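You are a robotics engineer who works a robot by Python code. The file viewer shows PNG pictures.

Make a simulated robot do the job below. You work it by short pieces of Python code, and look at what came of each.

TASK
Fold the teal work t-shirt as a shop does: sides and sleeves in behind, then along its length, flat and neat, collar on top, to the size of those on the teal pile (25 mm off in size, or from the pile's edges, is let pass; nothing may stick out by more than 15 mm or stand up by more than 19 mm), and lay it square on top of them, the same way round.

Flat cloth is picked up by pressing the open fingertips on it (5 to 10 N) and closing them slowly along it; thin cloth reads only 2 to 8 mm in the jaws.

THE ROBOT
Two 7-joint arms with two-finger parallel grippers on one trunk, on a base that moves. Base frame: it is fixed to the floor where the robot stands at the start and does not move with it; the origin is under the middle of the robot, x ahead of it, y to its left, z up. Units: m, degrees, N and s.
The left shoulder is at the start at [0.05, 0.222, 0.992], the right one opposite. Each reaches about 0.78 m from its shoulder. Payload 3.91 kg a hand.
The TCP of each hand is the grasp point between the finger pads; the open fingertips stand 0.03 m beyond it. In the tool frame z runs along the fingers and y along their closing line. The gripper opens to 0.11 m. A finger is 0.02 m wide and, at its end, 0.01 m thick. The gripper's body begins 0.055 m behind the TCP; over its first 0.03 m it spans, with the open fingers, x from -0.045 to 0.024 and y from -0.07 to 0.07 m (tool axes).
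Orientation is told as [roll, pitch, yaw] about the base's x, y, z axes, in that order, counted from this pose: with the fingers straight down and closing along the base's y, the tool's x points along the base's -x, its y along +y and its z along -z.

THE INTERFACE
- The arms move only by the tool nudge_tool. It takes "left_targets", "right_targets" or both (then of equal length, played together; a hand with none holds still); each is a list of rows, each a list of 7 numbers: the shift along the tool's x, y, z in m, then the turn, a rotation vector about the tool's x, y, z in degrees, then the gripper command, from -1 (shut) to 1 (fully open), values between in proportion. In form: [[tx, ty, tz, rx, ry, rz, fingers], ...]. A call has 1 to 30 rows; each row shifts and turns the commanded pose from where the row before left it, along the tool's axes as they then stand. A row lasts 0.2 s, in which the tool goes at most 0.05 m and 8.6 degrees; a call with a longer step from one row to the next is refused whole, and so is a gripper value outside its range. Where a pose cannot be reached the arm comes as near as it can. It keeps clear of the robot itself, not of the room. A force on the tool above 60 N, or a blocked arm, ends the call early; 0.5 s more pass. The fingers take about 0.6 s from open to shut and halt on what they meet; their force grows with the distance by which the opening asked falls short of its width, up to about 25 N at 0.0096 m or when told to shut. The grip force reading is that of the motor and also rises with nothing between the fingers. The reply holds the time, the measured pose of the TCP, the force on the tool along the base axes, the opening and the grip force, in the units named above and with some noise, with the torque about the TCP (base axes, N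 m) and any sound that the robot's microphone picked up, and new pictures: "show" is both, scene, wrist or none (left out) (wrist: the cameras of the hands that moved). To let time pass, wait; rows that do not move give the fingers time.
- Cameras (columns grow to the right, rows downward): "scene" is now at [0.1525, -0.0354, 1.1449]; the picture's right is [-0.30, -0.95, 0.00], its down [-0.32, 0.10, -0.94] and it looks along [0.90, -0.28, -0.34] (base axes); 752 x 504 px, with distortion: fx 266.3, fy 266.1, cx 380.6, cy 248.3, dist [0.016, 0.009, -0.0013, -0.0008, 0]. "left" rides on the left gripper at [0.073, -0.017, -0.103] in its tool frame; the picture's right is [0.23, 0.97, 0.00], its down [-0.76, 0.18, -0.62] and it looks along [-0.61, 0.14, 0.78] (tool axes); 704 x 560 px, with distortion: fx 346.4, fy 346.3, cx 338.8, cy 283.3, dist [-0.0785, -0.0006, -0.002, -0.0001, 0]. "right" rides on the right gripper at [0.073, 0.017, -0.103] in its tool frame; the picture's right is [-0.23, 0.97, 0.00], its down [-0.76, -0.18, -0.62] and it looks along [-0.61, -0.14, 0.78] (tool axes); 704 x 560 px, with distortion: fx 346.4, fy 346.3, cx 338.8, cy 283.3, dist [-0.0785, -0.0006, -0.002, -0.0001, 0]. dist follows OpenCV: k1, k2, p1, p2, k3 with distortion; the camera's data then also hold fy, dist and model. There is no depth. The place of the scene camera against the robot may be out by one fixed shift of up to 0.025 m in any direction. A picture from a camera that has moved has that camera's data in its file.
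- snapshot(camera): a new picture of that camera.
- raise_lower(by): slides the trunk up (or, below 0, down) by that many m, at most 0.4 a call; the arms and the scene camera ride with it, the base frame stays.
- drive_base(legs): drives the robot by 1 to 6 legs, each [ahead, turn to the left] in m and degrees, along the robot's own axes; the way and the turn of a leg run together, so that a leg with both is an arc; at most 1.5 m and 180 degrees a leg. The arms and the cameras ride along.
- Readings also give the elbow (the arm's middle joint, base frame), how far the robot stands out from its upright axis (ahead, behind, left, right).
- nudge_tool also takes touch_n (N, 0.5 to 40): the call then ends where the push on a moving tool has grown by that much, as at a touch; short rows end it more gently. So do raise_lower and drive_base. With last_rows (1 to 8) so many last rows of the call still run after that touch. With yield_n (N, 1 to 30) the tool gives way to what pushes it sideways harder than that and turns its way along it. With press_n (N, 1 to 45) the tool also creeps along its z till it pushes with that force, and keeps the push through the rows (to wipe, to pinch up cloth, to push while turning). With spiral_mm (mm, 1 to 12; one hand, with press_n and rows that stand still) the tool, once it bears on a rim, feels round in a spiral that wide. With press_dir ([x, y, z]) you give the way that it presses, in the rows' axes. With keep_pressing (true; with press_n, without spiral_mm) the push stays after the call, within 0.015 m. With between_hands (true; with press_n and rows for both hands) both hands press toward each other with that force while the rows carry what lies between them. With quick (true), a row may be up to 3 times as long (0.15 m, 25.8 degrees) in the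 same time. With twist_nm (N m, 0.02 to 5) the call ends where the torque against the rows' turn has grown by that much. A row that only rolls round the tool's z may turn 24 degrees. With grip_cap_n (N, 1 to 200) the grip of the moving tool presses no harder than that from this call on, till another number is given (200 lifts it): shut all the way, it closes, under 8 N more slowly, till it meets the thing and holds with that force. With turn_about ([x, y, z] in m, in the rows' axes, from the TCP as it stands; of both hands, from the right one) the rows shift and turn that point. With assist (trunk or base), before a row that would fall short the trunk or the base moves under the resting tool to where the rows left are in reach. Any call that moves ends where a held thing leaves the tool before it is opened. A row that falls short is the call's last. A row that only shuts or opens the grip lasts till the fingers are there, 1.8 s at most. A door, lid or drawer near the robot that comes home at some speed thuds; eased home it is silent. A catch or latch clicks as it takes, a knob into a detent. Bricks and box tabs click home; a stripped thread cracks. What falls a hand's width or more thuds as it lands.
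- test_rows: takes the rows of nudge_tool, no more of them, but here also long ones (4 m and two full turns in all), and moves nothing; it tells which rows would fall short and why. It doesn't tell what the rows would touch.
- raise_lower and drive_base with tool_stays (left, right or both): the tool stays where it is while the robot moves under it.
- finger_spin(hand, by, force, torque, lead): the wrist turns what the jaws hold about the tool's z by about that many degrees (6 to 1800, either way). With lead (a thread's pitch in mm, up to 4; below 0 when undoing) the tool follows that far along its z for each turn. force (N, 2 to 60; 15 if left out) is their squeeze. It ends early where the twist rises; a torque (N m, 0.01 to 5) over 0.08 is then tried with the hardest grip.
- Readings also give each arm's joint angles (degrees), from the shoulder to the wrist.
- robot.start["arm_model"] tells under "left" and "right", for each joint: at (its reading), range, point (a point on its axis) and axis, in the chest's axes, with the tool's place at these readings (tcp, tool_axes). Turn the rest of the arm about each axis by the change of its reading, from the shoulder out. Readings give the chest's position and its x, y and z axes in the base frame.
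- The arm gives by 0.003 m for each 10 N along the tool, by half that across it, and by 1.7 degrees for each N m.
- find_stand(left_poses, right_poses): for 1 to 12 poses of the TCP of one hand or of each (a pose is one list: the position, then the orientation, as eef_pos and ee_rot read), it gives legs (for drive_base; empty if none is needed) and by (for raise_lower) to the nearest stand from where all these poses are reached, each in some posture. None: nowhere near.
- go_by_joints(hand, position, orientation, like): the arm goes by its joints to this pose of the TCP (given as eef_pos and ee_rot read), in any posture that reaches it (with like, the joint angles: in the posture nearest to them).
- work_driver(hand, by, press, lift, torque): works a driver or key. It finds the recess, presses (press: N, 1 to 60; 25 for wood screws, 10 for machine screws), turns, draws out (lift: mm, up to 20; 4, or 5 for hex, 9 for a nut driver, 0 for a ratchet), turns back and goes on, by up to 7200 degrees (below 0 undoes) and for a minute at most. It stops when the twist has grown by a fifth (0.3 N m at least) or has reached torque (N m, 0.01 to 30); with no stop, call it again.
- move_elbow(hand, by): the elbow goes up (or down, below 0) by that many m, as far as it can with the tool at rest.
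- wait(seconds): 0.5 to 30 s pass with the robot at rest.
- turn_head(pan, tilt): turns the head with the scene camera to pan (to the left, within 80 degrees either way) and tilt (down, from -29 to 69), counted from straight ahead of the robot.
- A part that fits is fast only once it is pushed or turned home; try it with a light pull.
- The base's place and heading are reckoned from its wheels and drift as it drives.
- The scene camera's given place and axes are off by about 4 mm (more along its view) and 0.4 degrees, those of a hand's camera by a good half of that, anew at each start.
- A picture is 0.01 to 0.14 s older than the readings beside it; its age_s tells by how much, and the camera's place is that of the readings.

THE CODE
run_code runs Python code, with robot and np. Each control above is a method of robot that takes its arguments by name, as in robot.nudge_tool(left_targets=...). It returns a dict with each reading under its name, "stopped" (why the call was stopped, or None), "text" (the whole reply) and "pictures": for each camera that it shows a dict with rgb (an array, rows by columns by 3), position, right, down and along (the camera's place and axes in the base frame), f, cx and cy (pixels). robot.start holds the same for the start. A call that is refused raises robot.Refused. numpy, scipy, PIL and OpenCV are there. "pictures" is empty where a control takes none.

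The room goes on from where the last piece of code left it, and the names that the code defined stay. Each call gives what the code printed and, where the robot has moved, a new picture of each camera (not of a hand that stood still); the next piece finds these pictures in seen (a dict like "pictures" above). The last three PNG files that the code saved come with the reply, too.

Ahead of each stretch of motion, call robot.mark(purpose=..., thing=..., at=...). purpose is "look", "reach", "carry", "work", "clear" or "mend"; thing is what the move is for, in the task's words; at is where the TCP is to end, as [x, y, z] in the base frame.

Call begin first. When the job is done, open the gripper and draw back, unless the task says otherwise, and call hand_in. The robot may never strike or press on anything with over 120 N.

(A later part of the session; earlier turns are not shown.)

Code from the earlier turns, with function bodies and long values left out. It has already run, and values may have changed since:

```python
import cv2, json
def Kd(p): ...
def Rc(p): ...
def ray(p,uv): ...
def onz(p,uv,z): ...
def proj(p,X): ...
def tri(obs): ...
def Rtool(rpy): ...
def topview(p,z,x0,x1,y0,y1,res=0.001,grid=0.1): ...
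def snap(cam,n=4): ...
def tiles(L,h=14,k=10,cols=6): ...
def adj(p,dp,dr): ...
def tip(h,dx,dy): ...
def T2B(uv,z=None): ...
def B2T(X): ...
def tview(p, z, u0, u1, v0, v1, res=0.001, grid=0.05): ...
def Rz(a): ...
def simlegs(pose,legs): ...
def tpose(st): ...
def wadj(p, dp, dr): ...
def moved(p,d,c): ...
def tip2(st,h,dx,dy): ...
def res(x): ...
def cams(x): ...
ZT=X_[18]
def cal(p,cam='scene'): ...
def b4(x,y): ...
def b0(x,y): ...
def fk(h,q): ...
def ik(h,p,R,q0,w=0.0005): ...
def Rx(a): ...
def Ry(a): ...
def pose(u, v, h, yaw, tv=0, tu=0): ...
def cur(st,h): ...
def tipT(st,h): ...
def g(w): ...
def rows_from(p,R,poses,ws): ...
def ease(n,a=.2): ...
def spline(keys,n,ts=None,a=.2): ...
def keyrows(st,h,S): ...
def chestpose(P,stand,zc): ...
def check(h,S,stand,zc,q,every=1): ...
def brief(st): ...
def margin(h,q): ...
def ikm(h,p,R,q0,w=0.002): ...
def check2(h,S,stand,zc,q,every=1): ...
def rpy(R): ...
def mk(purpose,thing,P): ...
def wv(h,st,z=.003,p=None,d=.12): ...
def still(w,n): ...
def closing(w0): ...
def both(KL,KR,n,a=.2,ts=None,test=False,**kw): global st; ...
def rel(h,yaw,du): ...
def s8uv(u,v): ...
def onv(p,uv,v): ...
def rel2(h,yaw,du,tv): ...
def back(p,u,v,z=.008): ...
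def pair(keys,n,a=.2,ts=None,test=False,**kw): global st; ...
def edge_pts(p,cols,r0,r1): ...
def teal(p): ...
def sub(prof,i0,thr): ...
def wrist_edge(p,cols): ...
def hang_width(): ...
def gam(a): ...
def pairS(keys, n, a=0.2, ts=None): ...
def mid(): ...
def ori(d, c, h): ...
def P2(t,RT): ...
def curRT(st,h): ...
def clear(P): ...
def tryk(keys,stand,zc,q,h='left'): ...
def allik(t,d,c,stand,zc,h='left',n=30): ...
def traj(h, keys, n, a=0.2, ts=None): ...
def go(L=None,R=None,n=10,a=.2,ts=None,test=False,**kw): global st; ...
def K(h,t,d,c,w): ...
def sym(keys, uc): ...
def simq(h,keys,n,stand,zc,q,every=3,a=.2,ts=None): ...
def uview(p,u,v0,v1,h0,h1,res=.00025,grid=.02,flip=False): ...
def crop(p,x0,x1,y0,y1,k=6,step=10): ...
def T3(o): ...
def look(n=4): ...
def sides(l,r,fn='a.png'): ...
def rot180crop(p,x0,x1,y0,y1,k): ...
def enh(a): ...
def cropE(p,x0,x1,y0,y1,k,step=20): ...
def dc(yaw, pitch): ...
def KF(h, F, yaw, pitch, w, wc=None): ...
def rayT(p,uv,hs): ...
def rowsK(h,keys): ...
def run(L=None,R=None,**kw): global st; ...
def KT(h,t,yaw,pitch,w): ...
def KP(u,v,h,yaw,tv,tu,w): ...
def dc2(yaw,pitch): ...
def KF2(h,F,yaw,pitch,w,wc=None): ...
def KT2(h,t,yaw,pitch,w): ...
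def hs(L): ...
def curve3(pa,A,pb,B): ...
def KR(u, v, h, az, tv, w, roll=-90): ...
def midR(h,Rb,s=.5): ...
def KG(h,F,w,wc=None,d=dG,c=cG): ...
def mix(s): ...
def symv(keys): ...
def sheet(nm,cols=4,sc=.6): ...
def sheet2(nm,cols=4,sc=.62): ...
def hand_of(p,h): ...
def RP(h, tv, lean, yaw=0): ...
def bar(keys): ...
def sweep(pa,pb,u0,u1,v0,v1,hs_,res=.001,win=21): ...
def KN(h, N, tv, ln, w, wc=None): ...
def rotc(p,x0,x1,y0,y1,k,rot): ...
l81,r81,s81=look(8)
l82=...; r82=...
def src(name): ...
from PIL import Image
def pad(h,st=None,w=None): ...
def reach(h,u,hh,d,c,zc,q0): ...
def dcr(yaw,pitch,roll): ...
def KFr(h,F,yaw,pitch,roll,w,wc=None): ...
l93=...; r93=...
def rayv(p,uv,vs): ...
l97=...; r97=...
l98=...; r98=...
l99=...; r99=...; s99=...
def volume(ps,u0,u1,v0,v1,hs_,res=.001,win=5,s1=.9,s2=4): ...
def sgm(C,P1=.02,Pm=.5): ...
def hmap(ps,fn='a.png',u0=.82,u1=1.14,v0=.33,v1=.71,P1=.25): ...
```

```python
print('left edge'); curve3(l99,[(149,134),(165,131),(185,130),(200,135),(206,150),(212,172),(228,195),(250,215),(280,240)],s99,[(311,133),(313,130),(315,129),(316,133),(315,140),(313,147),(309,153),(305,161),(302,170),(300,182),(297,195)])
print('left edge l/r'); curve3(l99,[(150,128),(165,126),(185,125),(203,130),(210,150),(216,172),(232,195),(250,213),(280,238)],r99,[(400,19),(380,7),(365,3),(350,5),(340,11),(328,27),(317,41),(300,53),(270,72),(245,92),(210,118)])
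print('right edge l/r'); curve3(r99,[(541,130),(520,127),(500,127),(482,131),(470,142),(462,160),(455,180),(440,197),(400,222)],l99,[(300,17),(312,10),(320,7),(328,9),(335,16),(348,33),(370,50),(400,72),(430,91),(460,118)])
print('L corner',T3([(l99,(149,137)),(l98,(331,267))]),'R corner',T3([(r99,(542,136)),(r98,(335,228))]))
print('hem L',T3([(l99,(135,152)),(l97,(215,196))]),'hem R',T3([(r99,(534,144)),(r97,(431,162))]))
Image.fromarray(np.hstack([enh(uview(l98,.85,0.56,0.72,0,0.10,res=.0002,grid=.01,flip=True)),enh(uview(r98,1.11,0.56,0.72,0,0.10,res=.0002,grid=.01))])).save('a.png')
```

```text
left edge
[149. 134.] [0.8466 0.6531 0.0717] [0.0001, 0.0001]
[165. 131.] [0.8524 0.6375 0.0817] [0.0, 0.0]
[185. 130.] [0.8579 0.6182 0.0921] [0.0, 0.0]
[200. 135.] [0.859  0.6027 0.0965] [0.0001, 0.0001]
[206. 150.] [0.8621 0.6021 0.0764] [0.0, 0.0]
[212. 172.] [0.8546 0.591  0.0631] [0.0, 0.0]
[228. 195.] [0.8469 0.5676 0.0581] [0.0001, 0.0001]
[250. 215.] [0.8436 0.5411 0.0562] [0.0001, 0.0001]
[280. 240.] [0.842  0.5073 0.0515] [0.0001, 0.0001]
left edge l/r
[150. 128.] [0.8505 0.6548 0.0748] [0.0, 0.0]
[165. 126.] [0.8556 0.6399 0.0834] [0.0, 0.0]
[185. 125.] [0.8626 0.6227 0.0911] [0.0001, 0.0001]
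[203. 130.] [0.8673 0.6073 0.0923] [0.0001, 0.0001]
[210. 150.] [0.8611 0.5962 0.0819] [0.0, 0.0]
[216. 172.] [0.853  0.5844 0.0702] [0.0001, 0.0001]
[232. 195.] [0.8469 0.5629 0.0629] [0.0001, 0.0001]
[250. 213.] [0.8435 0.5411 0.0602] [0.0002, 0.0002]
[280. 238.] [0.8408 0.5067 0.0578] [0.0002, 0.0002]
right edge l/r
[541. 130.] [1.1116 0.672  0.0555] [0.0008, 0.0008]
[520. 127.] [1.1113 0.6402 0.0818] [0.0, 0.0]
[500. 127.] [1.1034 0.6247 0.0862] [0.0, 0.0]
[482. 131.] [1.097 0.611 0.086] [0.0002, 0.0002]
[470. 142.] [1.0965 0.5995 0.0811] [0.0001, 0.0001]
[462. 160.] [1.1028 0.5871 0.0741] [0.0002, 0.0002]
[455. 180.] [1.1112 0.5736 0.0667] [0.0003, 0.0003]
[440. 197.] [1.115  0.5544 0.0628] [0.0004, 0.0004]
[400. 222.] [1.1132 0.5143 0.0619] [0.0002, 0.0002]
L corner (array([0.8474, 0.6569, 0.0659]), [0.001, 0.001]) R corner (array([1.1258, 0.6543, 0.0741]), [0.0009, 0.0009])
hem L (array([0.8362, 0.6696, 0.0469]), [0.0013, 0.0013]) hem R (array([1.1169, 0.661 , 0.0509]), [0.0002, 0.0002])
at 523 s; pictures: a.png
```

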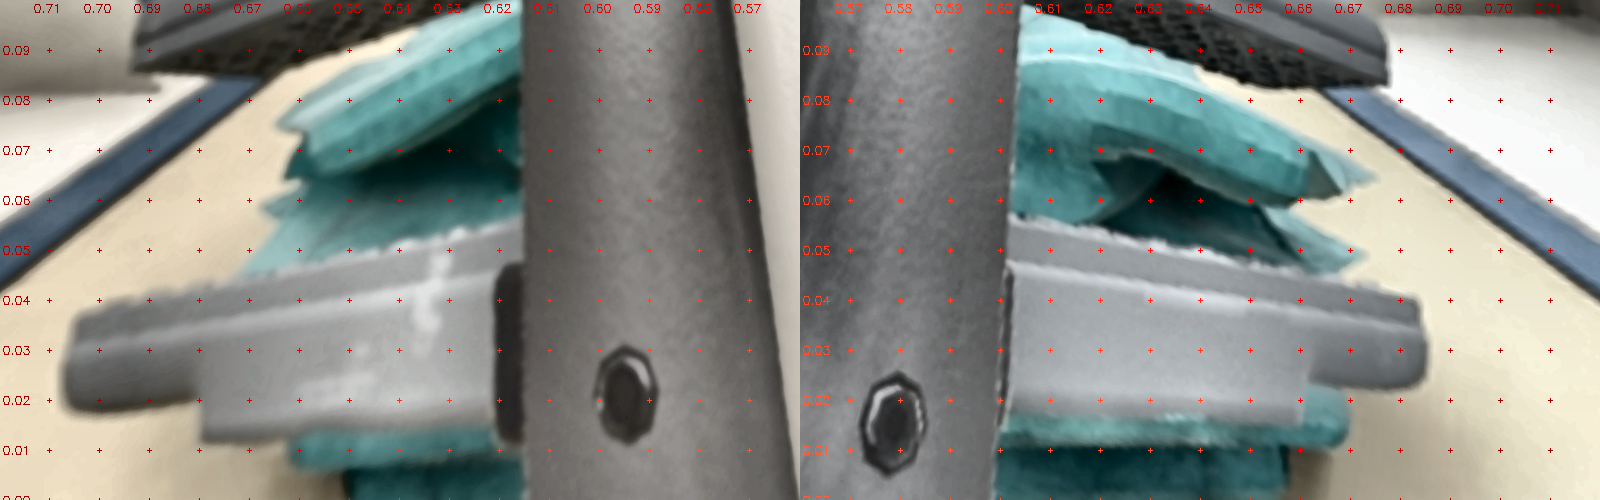

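```python
o=dcr(35,47,90)
L=[K('left',(.93,.53,.14),*dcr(33,44,90),0),K('left',(.962,.55,.105),*o,0),K('left',(.964,.551,.068),*o,0)]
t=go(L,None,n=17,a=.25,ts=[0,8,12,17],test=True); print(t)
if 'every row' in t:
    mk('work','ridge on the teal work t-shirt',P2(*L[-1][:2]))
    go(L,None,n=17,a=.25,ts=[0,8,12,17])
    l100,r100,s100=look(8)
    Image.fromarray(cropE(r100,130,600,0,340,3,20)).save('a.png')
    Image.fromarray(cropE(s100,260,470,95,255,7,20)).save('b.png')
```

```text
left_targets max step 0.028 2.5
every row is in reach
t 526.5 stopped None stand [ 0.9941 -0.1339 89.1803] chest z 1.1001
left tip [0.9648 0.5503 0.0684] F [-0.9882 -1.6473  0.8   ] w 0.0 19.3 [77.6, 15.8, -77.9, 46.6, -82.4, 49.6, -33.1]
right tip [1.1655 0.4554 0.2005] F [1.0927 1.366  1.5   ] w 0.0 17.5 [62.2, 43.7, -40.9, 77.8, -74.5, 68.7, -44.5]
["left joints allow a turn about the tool's z of: [140.0, -210.0]"]
at 529 s; pictures: scene, left, a.png, b.png
```

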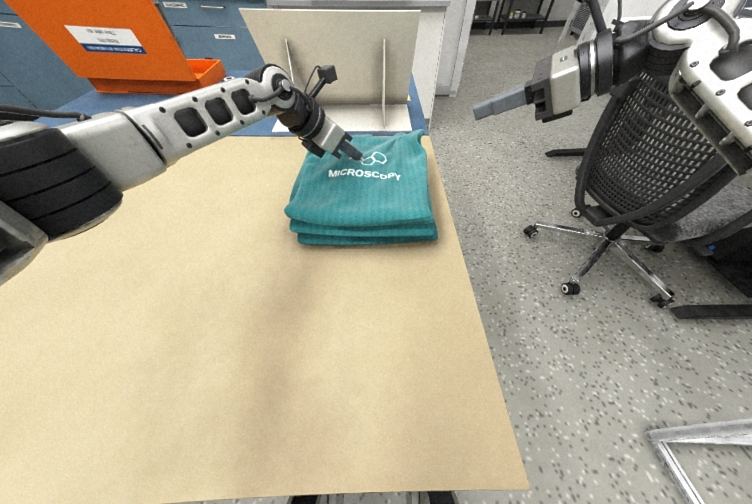

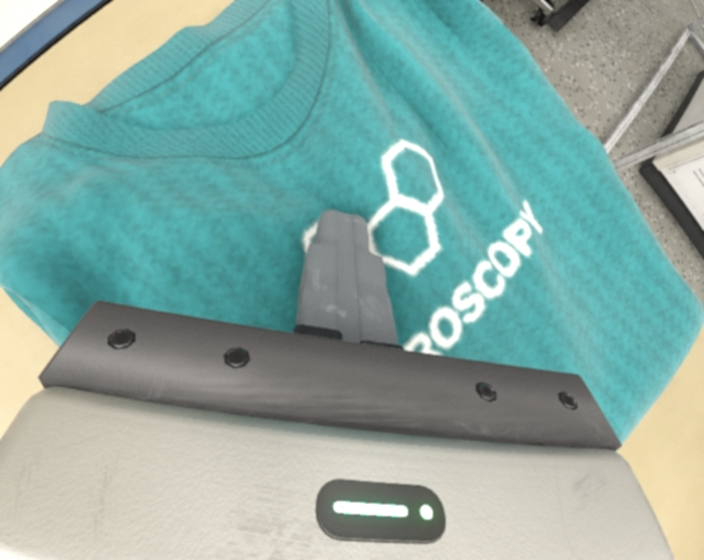

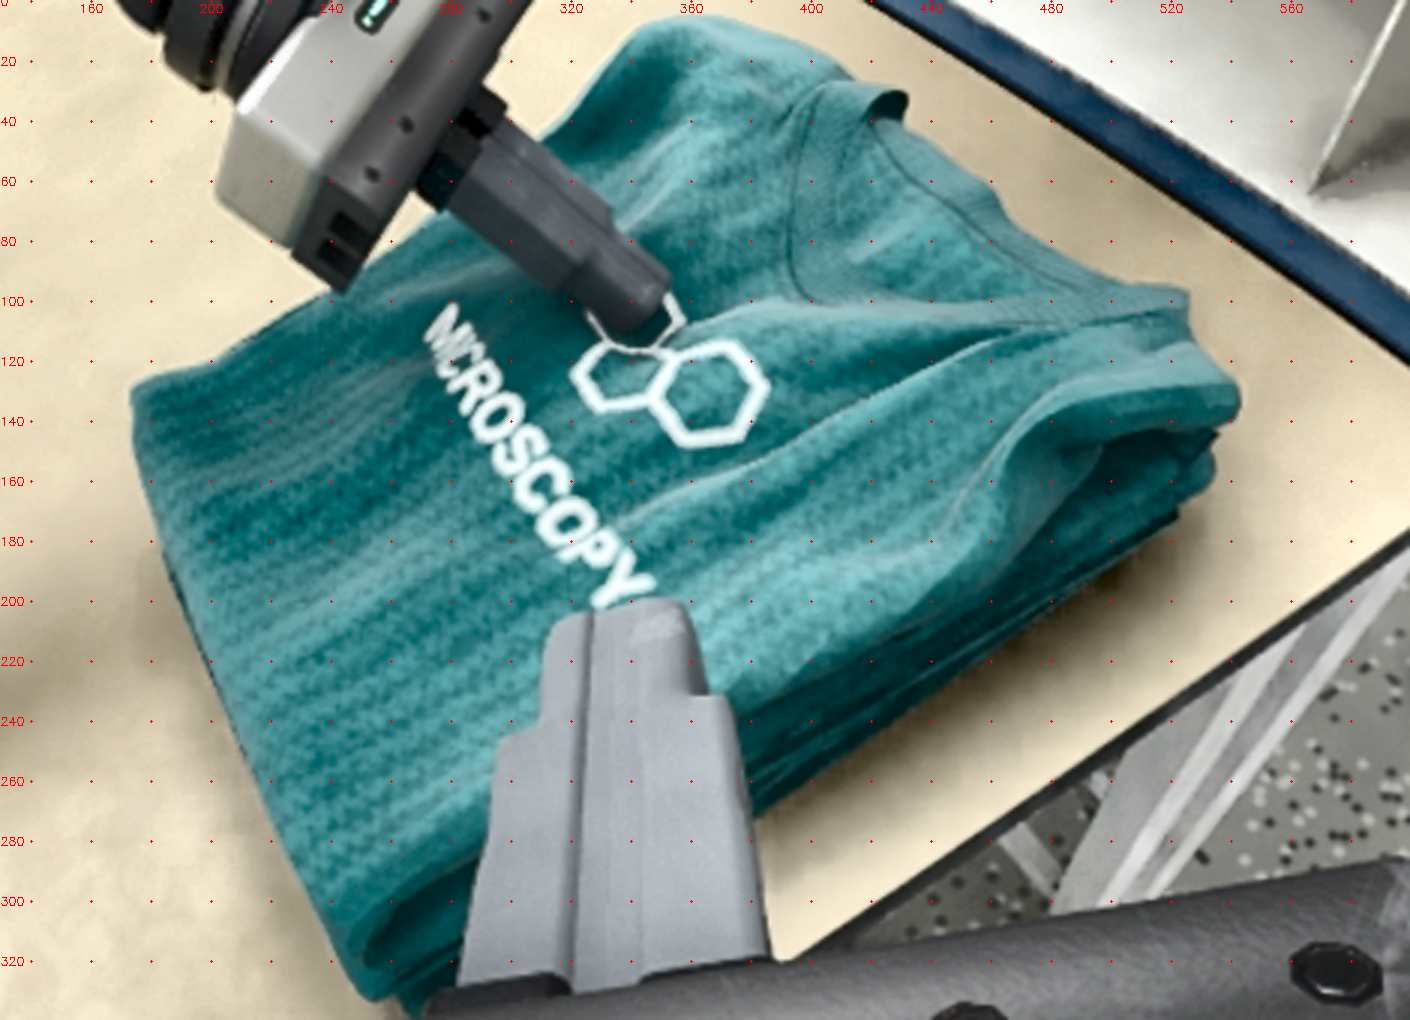

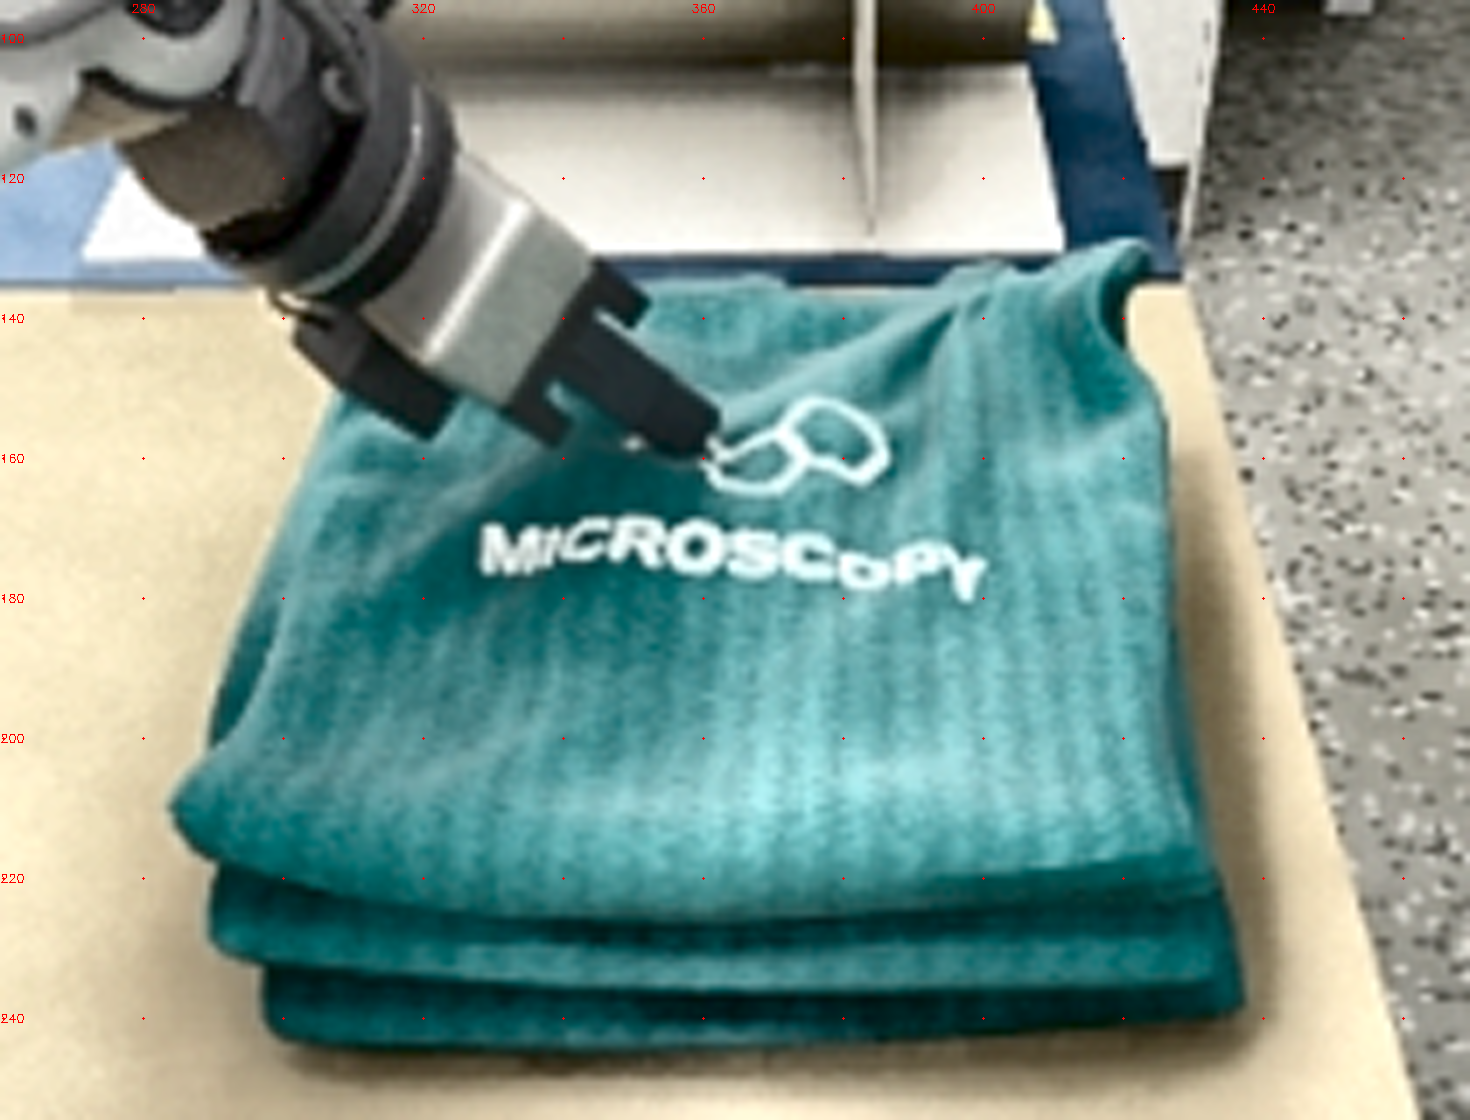

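```python
o=dcr(38,42,90)
L=[K('left',(.955,.551,.10),*dcr(35,46,90),0),K('left',(.895,.55,.098),*o,0),K('left',(.882,.55,.075),*o,0),K('left',(.881,.55,.058),*o,0),K('left',(.865,.551,.057),*o,0),K('left',(.858,.56,.10),*dcr(42,40,90),0),K('left',(.855,.575,.135),*dcr(46,37,90),0)]
R=[K('right',(1.145,.48,.175),*dcr(28,33,91),0),K('right',(1.085,.548,.105),*o,0),K('right',(1.078,.555,.075),*o,0),K('right',(1.079,.555,.058),*o,0),K('right',(1.095,.556,.057),*o,0),K('right',(1.102,.565,.10),*dcr(42,40,90),0),K('right',(1.105,.578,.135),*dcr(46,37,90),0)]
ts=[0,4,10,13,16,21,25,28]
t=go(L,R,n=29,a=.06,ts=ts,test=True); print(t)
if 'every row' in t:
    mk('work','top of the teal work t-shirt (smooth it)',P2(*L[4][:2]))
    go(L,R,n=29,a=.06,ts=ts)
    l101,r101,s101=look(8)
    Image.fromarray(np.hstack([enh(gam(tview(p,ZT+0.06,0.80,1.16,0.31,0.73,res=0.0007,grid=.02))) for p in (l101,s101,r101)])).save('a.png')
    Image.fromarray(cropE(s101,260,470,95,255,7,20)).save('b.png')
```

```text
left_targets max step 0.014 1.7
right_targets max step 0.023 2.2
every row is in reach
t 534.9 stopped None stand [ 0.9941 -0.1339 89.1803] chest z 1.0997
left tip [0.8548 0.5754 0.1352] F [-1.0149 -2.724  -0.6   ] w 0.0 19.8 [79.8, 32.5, -75.8, 58.2, -80.2, 43.6, -27.7]
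right tip [1.1051 0.5786 0.1348] F [0.9641 1.425  1.    ] w 0.0 17.9 [71.5, 23.0, -55.0, 54.4, -98.6, 52.3, -27.1]
["left joints allow a turn about the tool's z of: [140.0, -240.0]", "right joints allow a turn about the tool's z of: [200.0, -140.0]"]
at 535 s; pictures: scene, right, left, a.png, b.png
```

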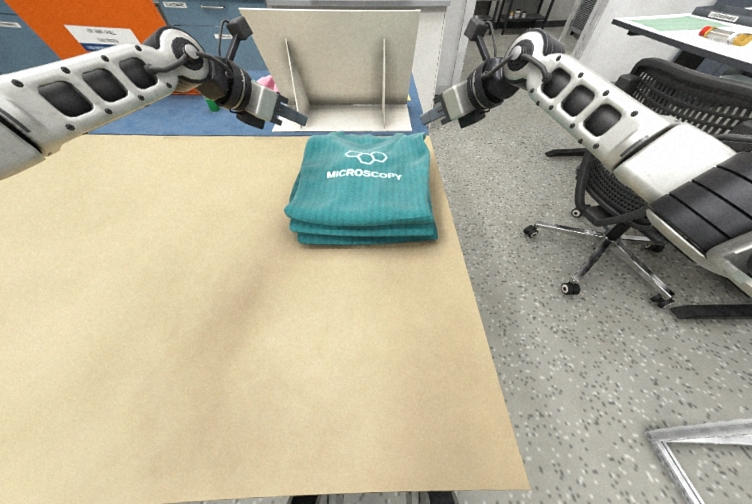

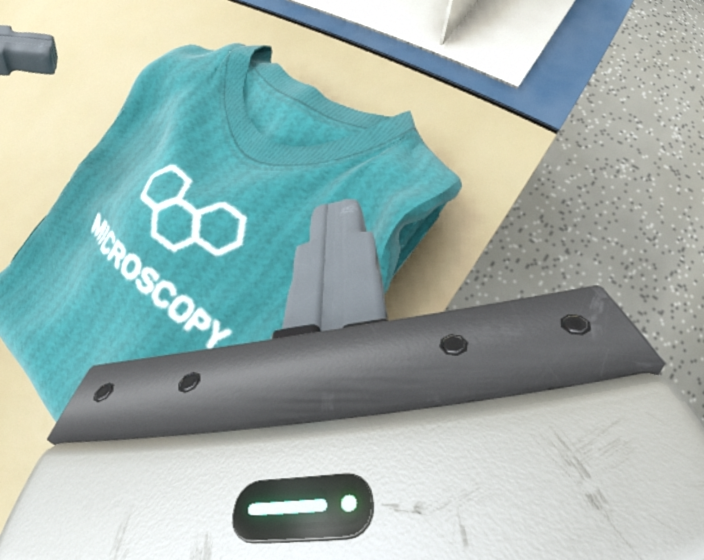

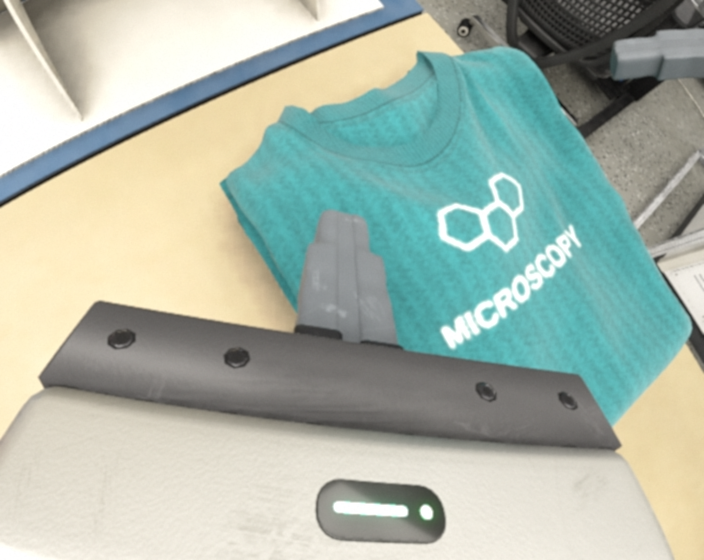

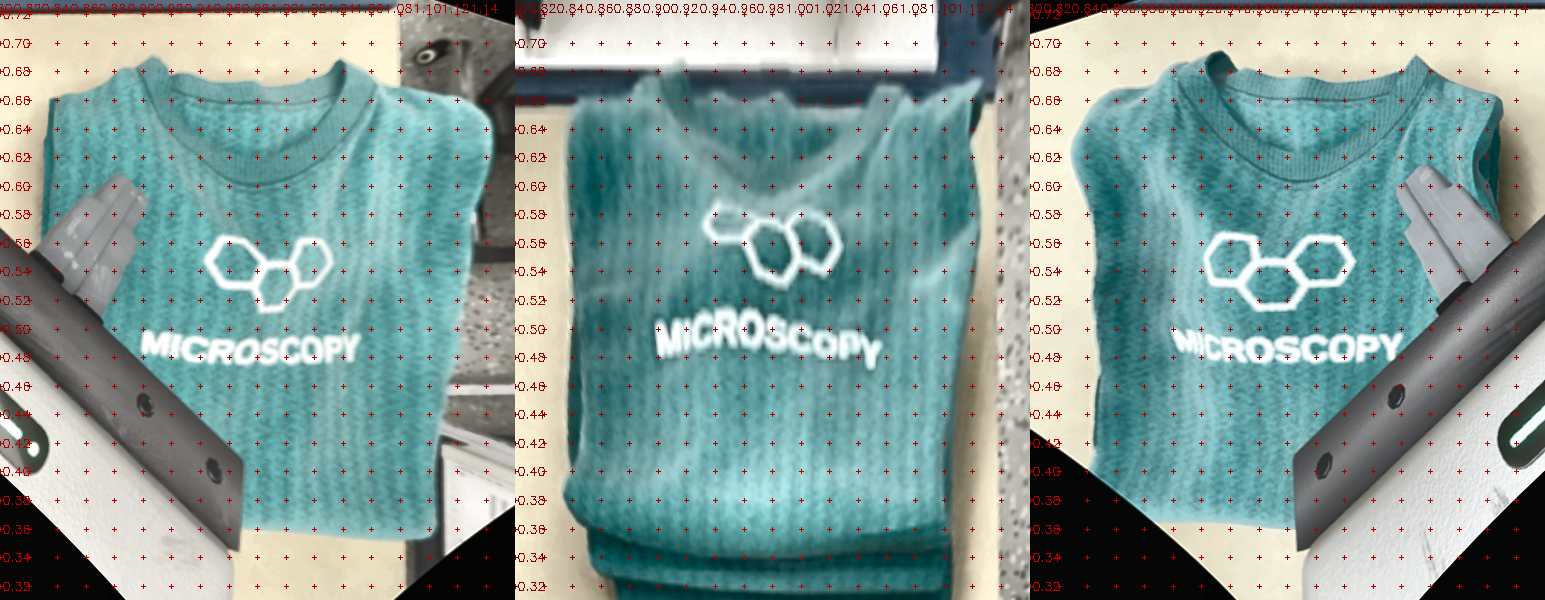

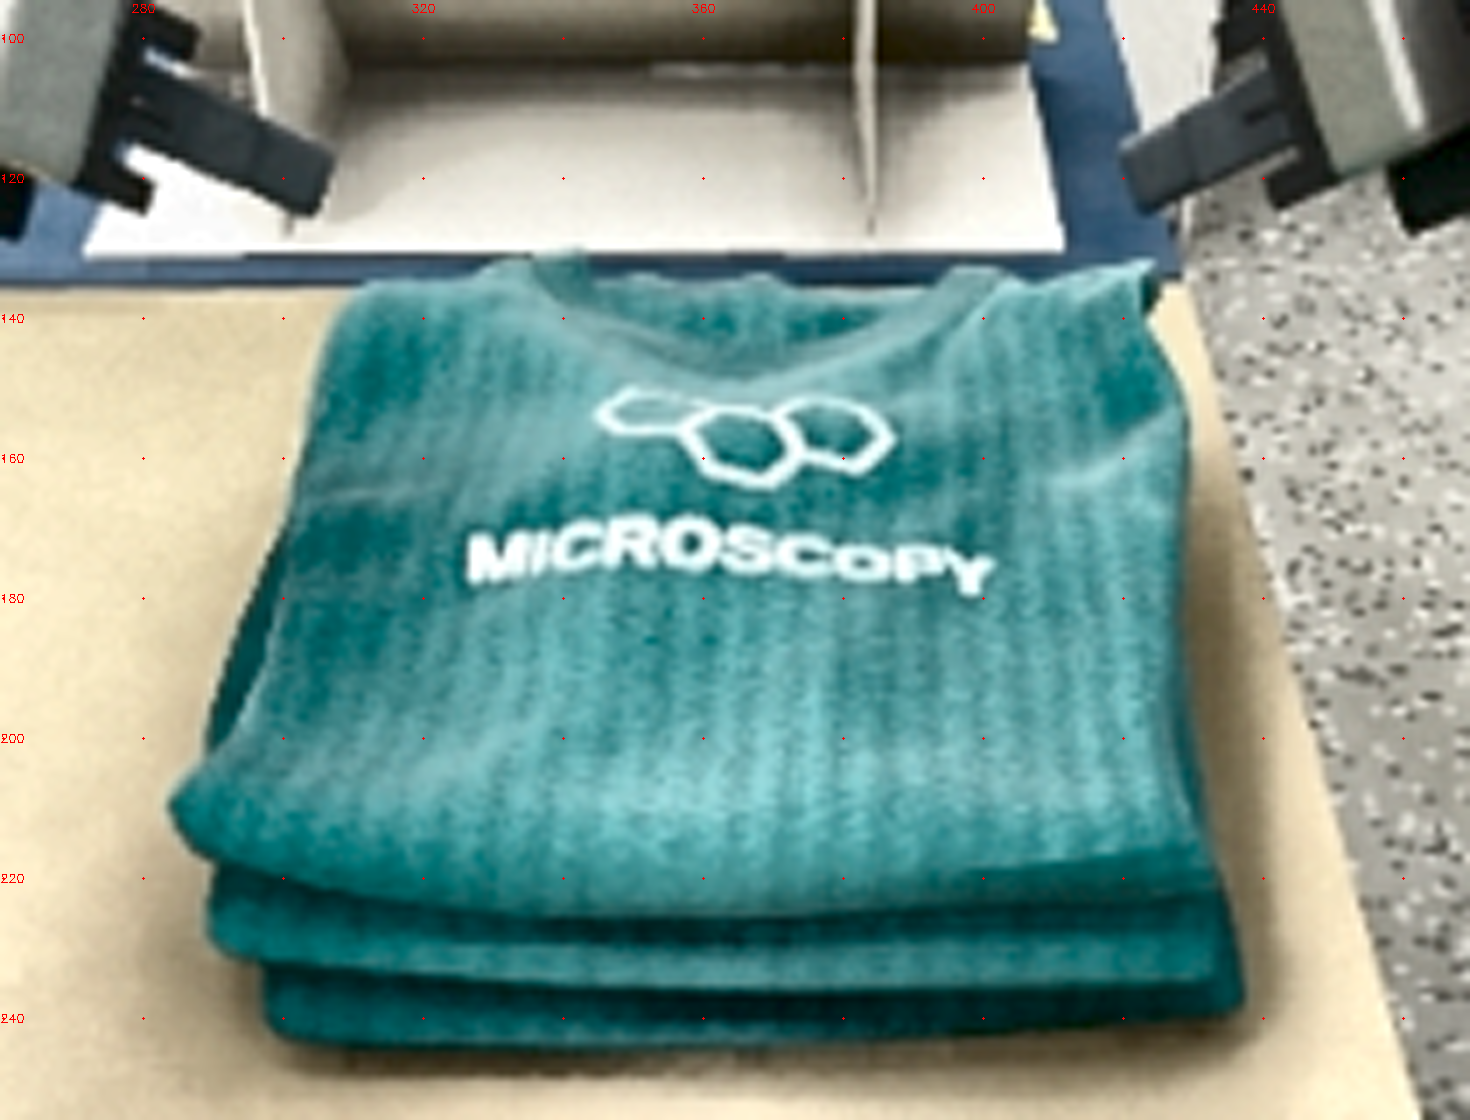

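```python
H101,c101=hmap([l101,s101,r101],P1=.5)
Image.fromarray(hs([cropE(l101,200,420,80,330,3.5,10),cropE(r101,300,480,90,330,3.5,10)])).save('b.png')
Image.fromarray(hs([cropE(l101,400,620,30,280,3.5,10),cropE(r101,70,290,30,280,3.5,10)])).save('c.png')
```

```text
at 535 s; pictures: a.png, b.png, c.png
```

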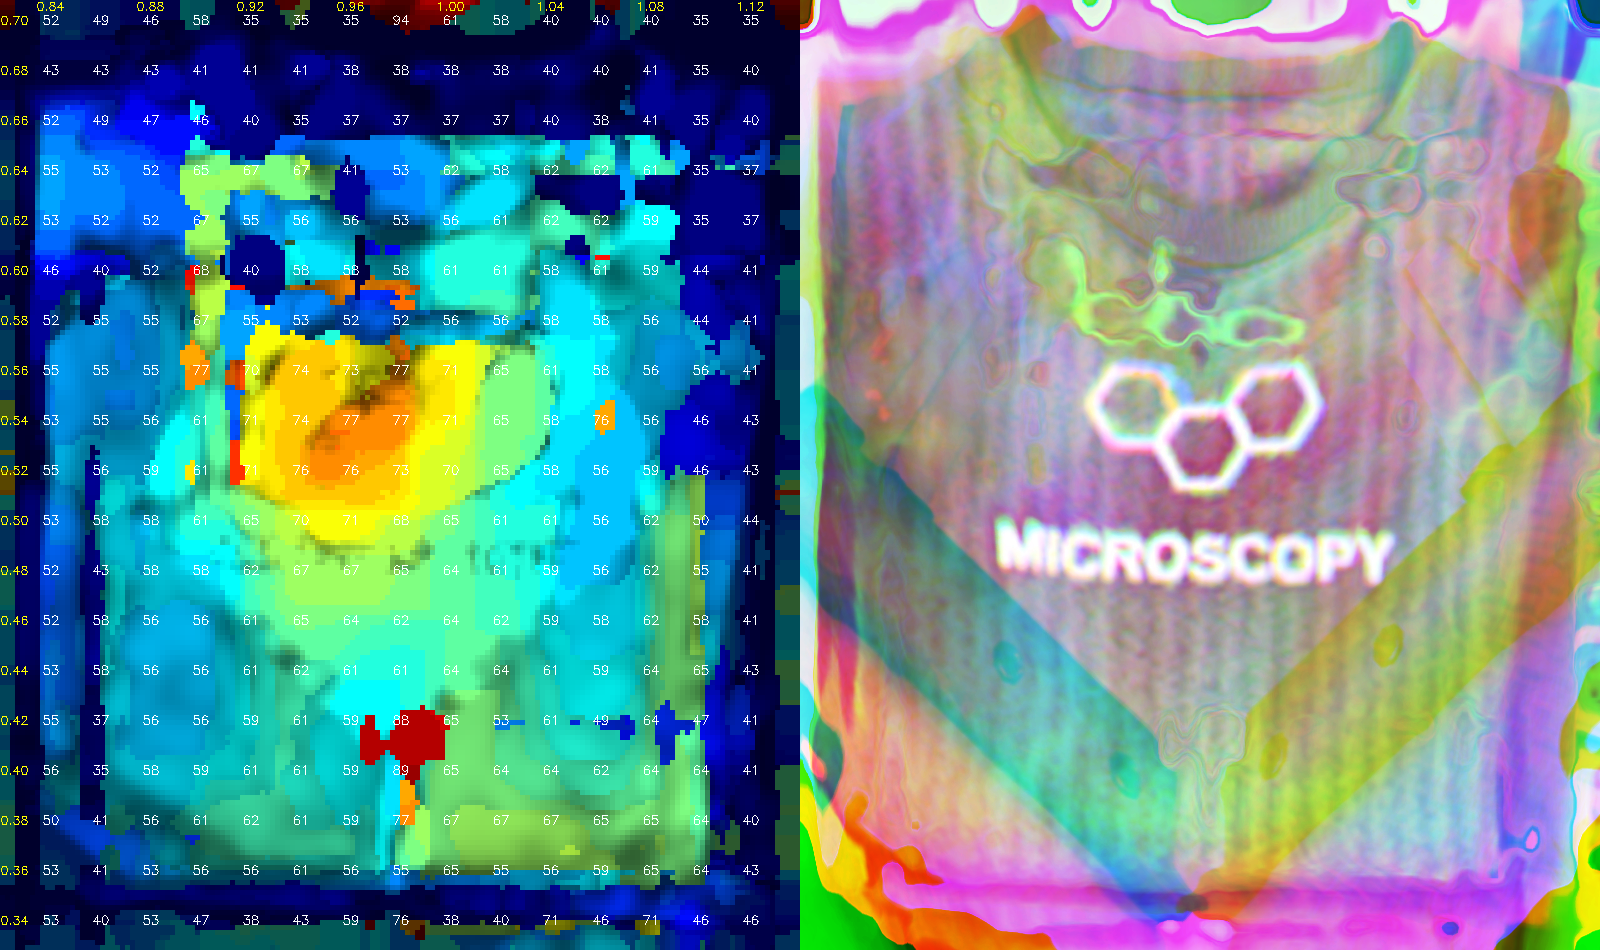

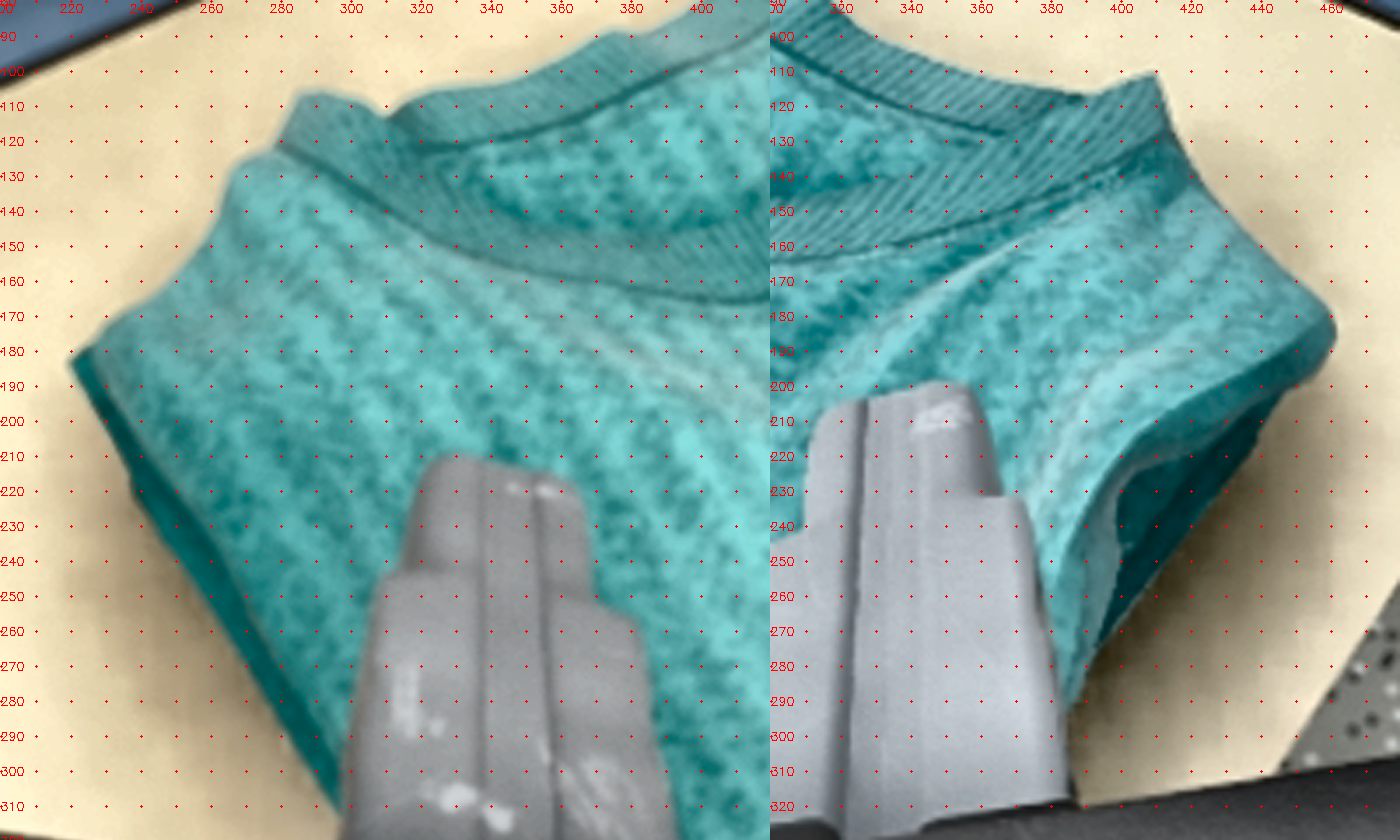

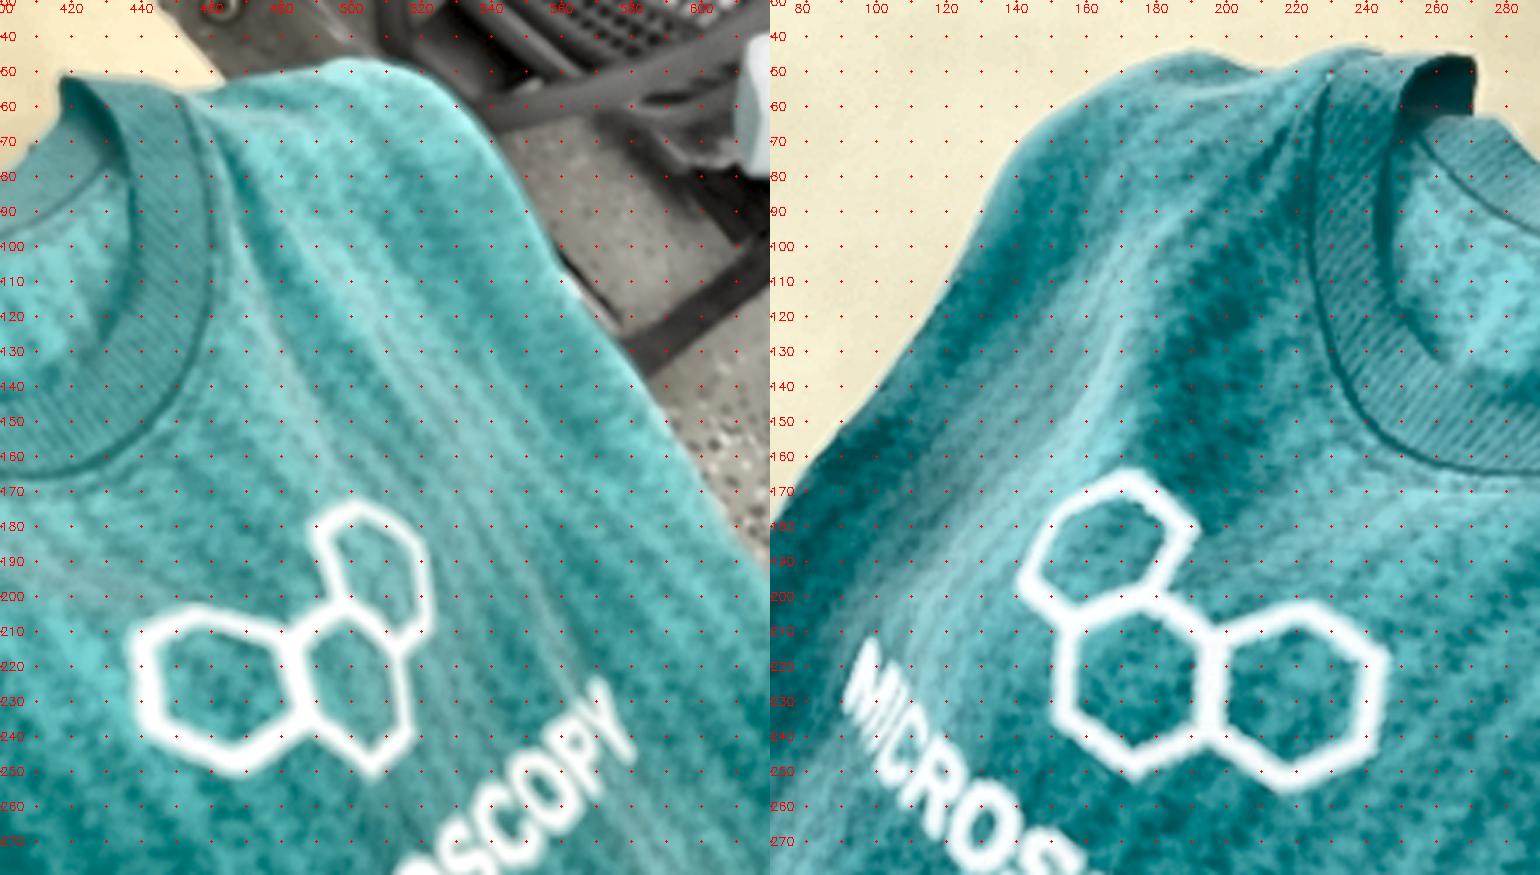

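```python
Image.fromarray(hs([cropE(l93,180,340,150,335,5,10),cropE(r93,330,500,130,315,5,10)])).save('a.png')
Image.fromarray(np.hstack([enh(gam(tview(p,ZT+0.052,0.82,1.14,0.40,0.70,res=0.0004,grid=.02))) for p in (l82,r82)])).save('b.png')
Image.fromarray(np.hstack([enh(gam(tview(p,ZT+0.045,0.82,1.14,0.36,0.70,res=0.0006,grid=.02))) for p in (l81,s81,r81)])).save('c.png')
```

```text
at 535 s; pictures: a.png, b.png, c.png
```

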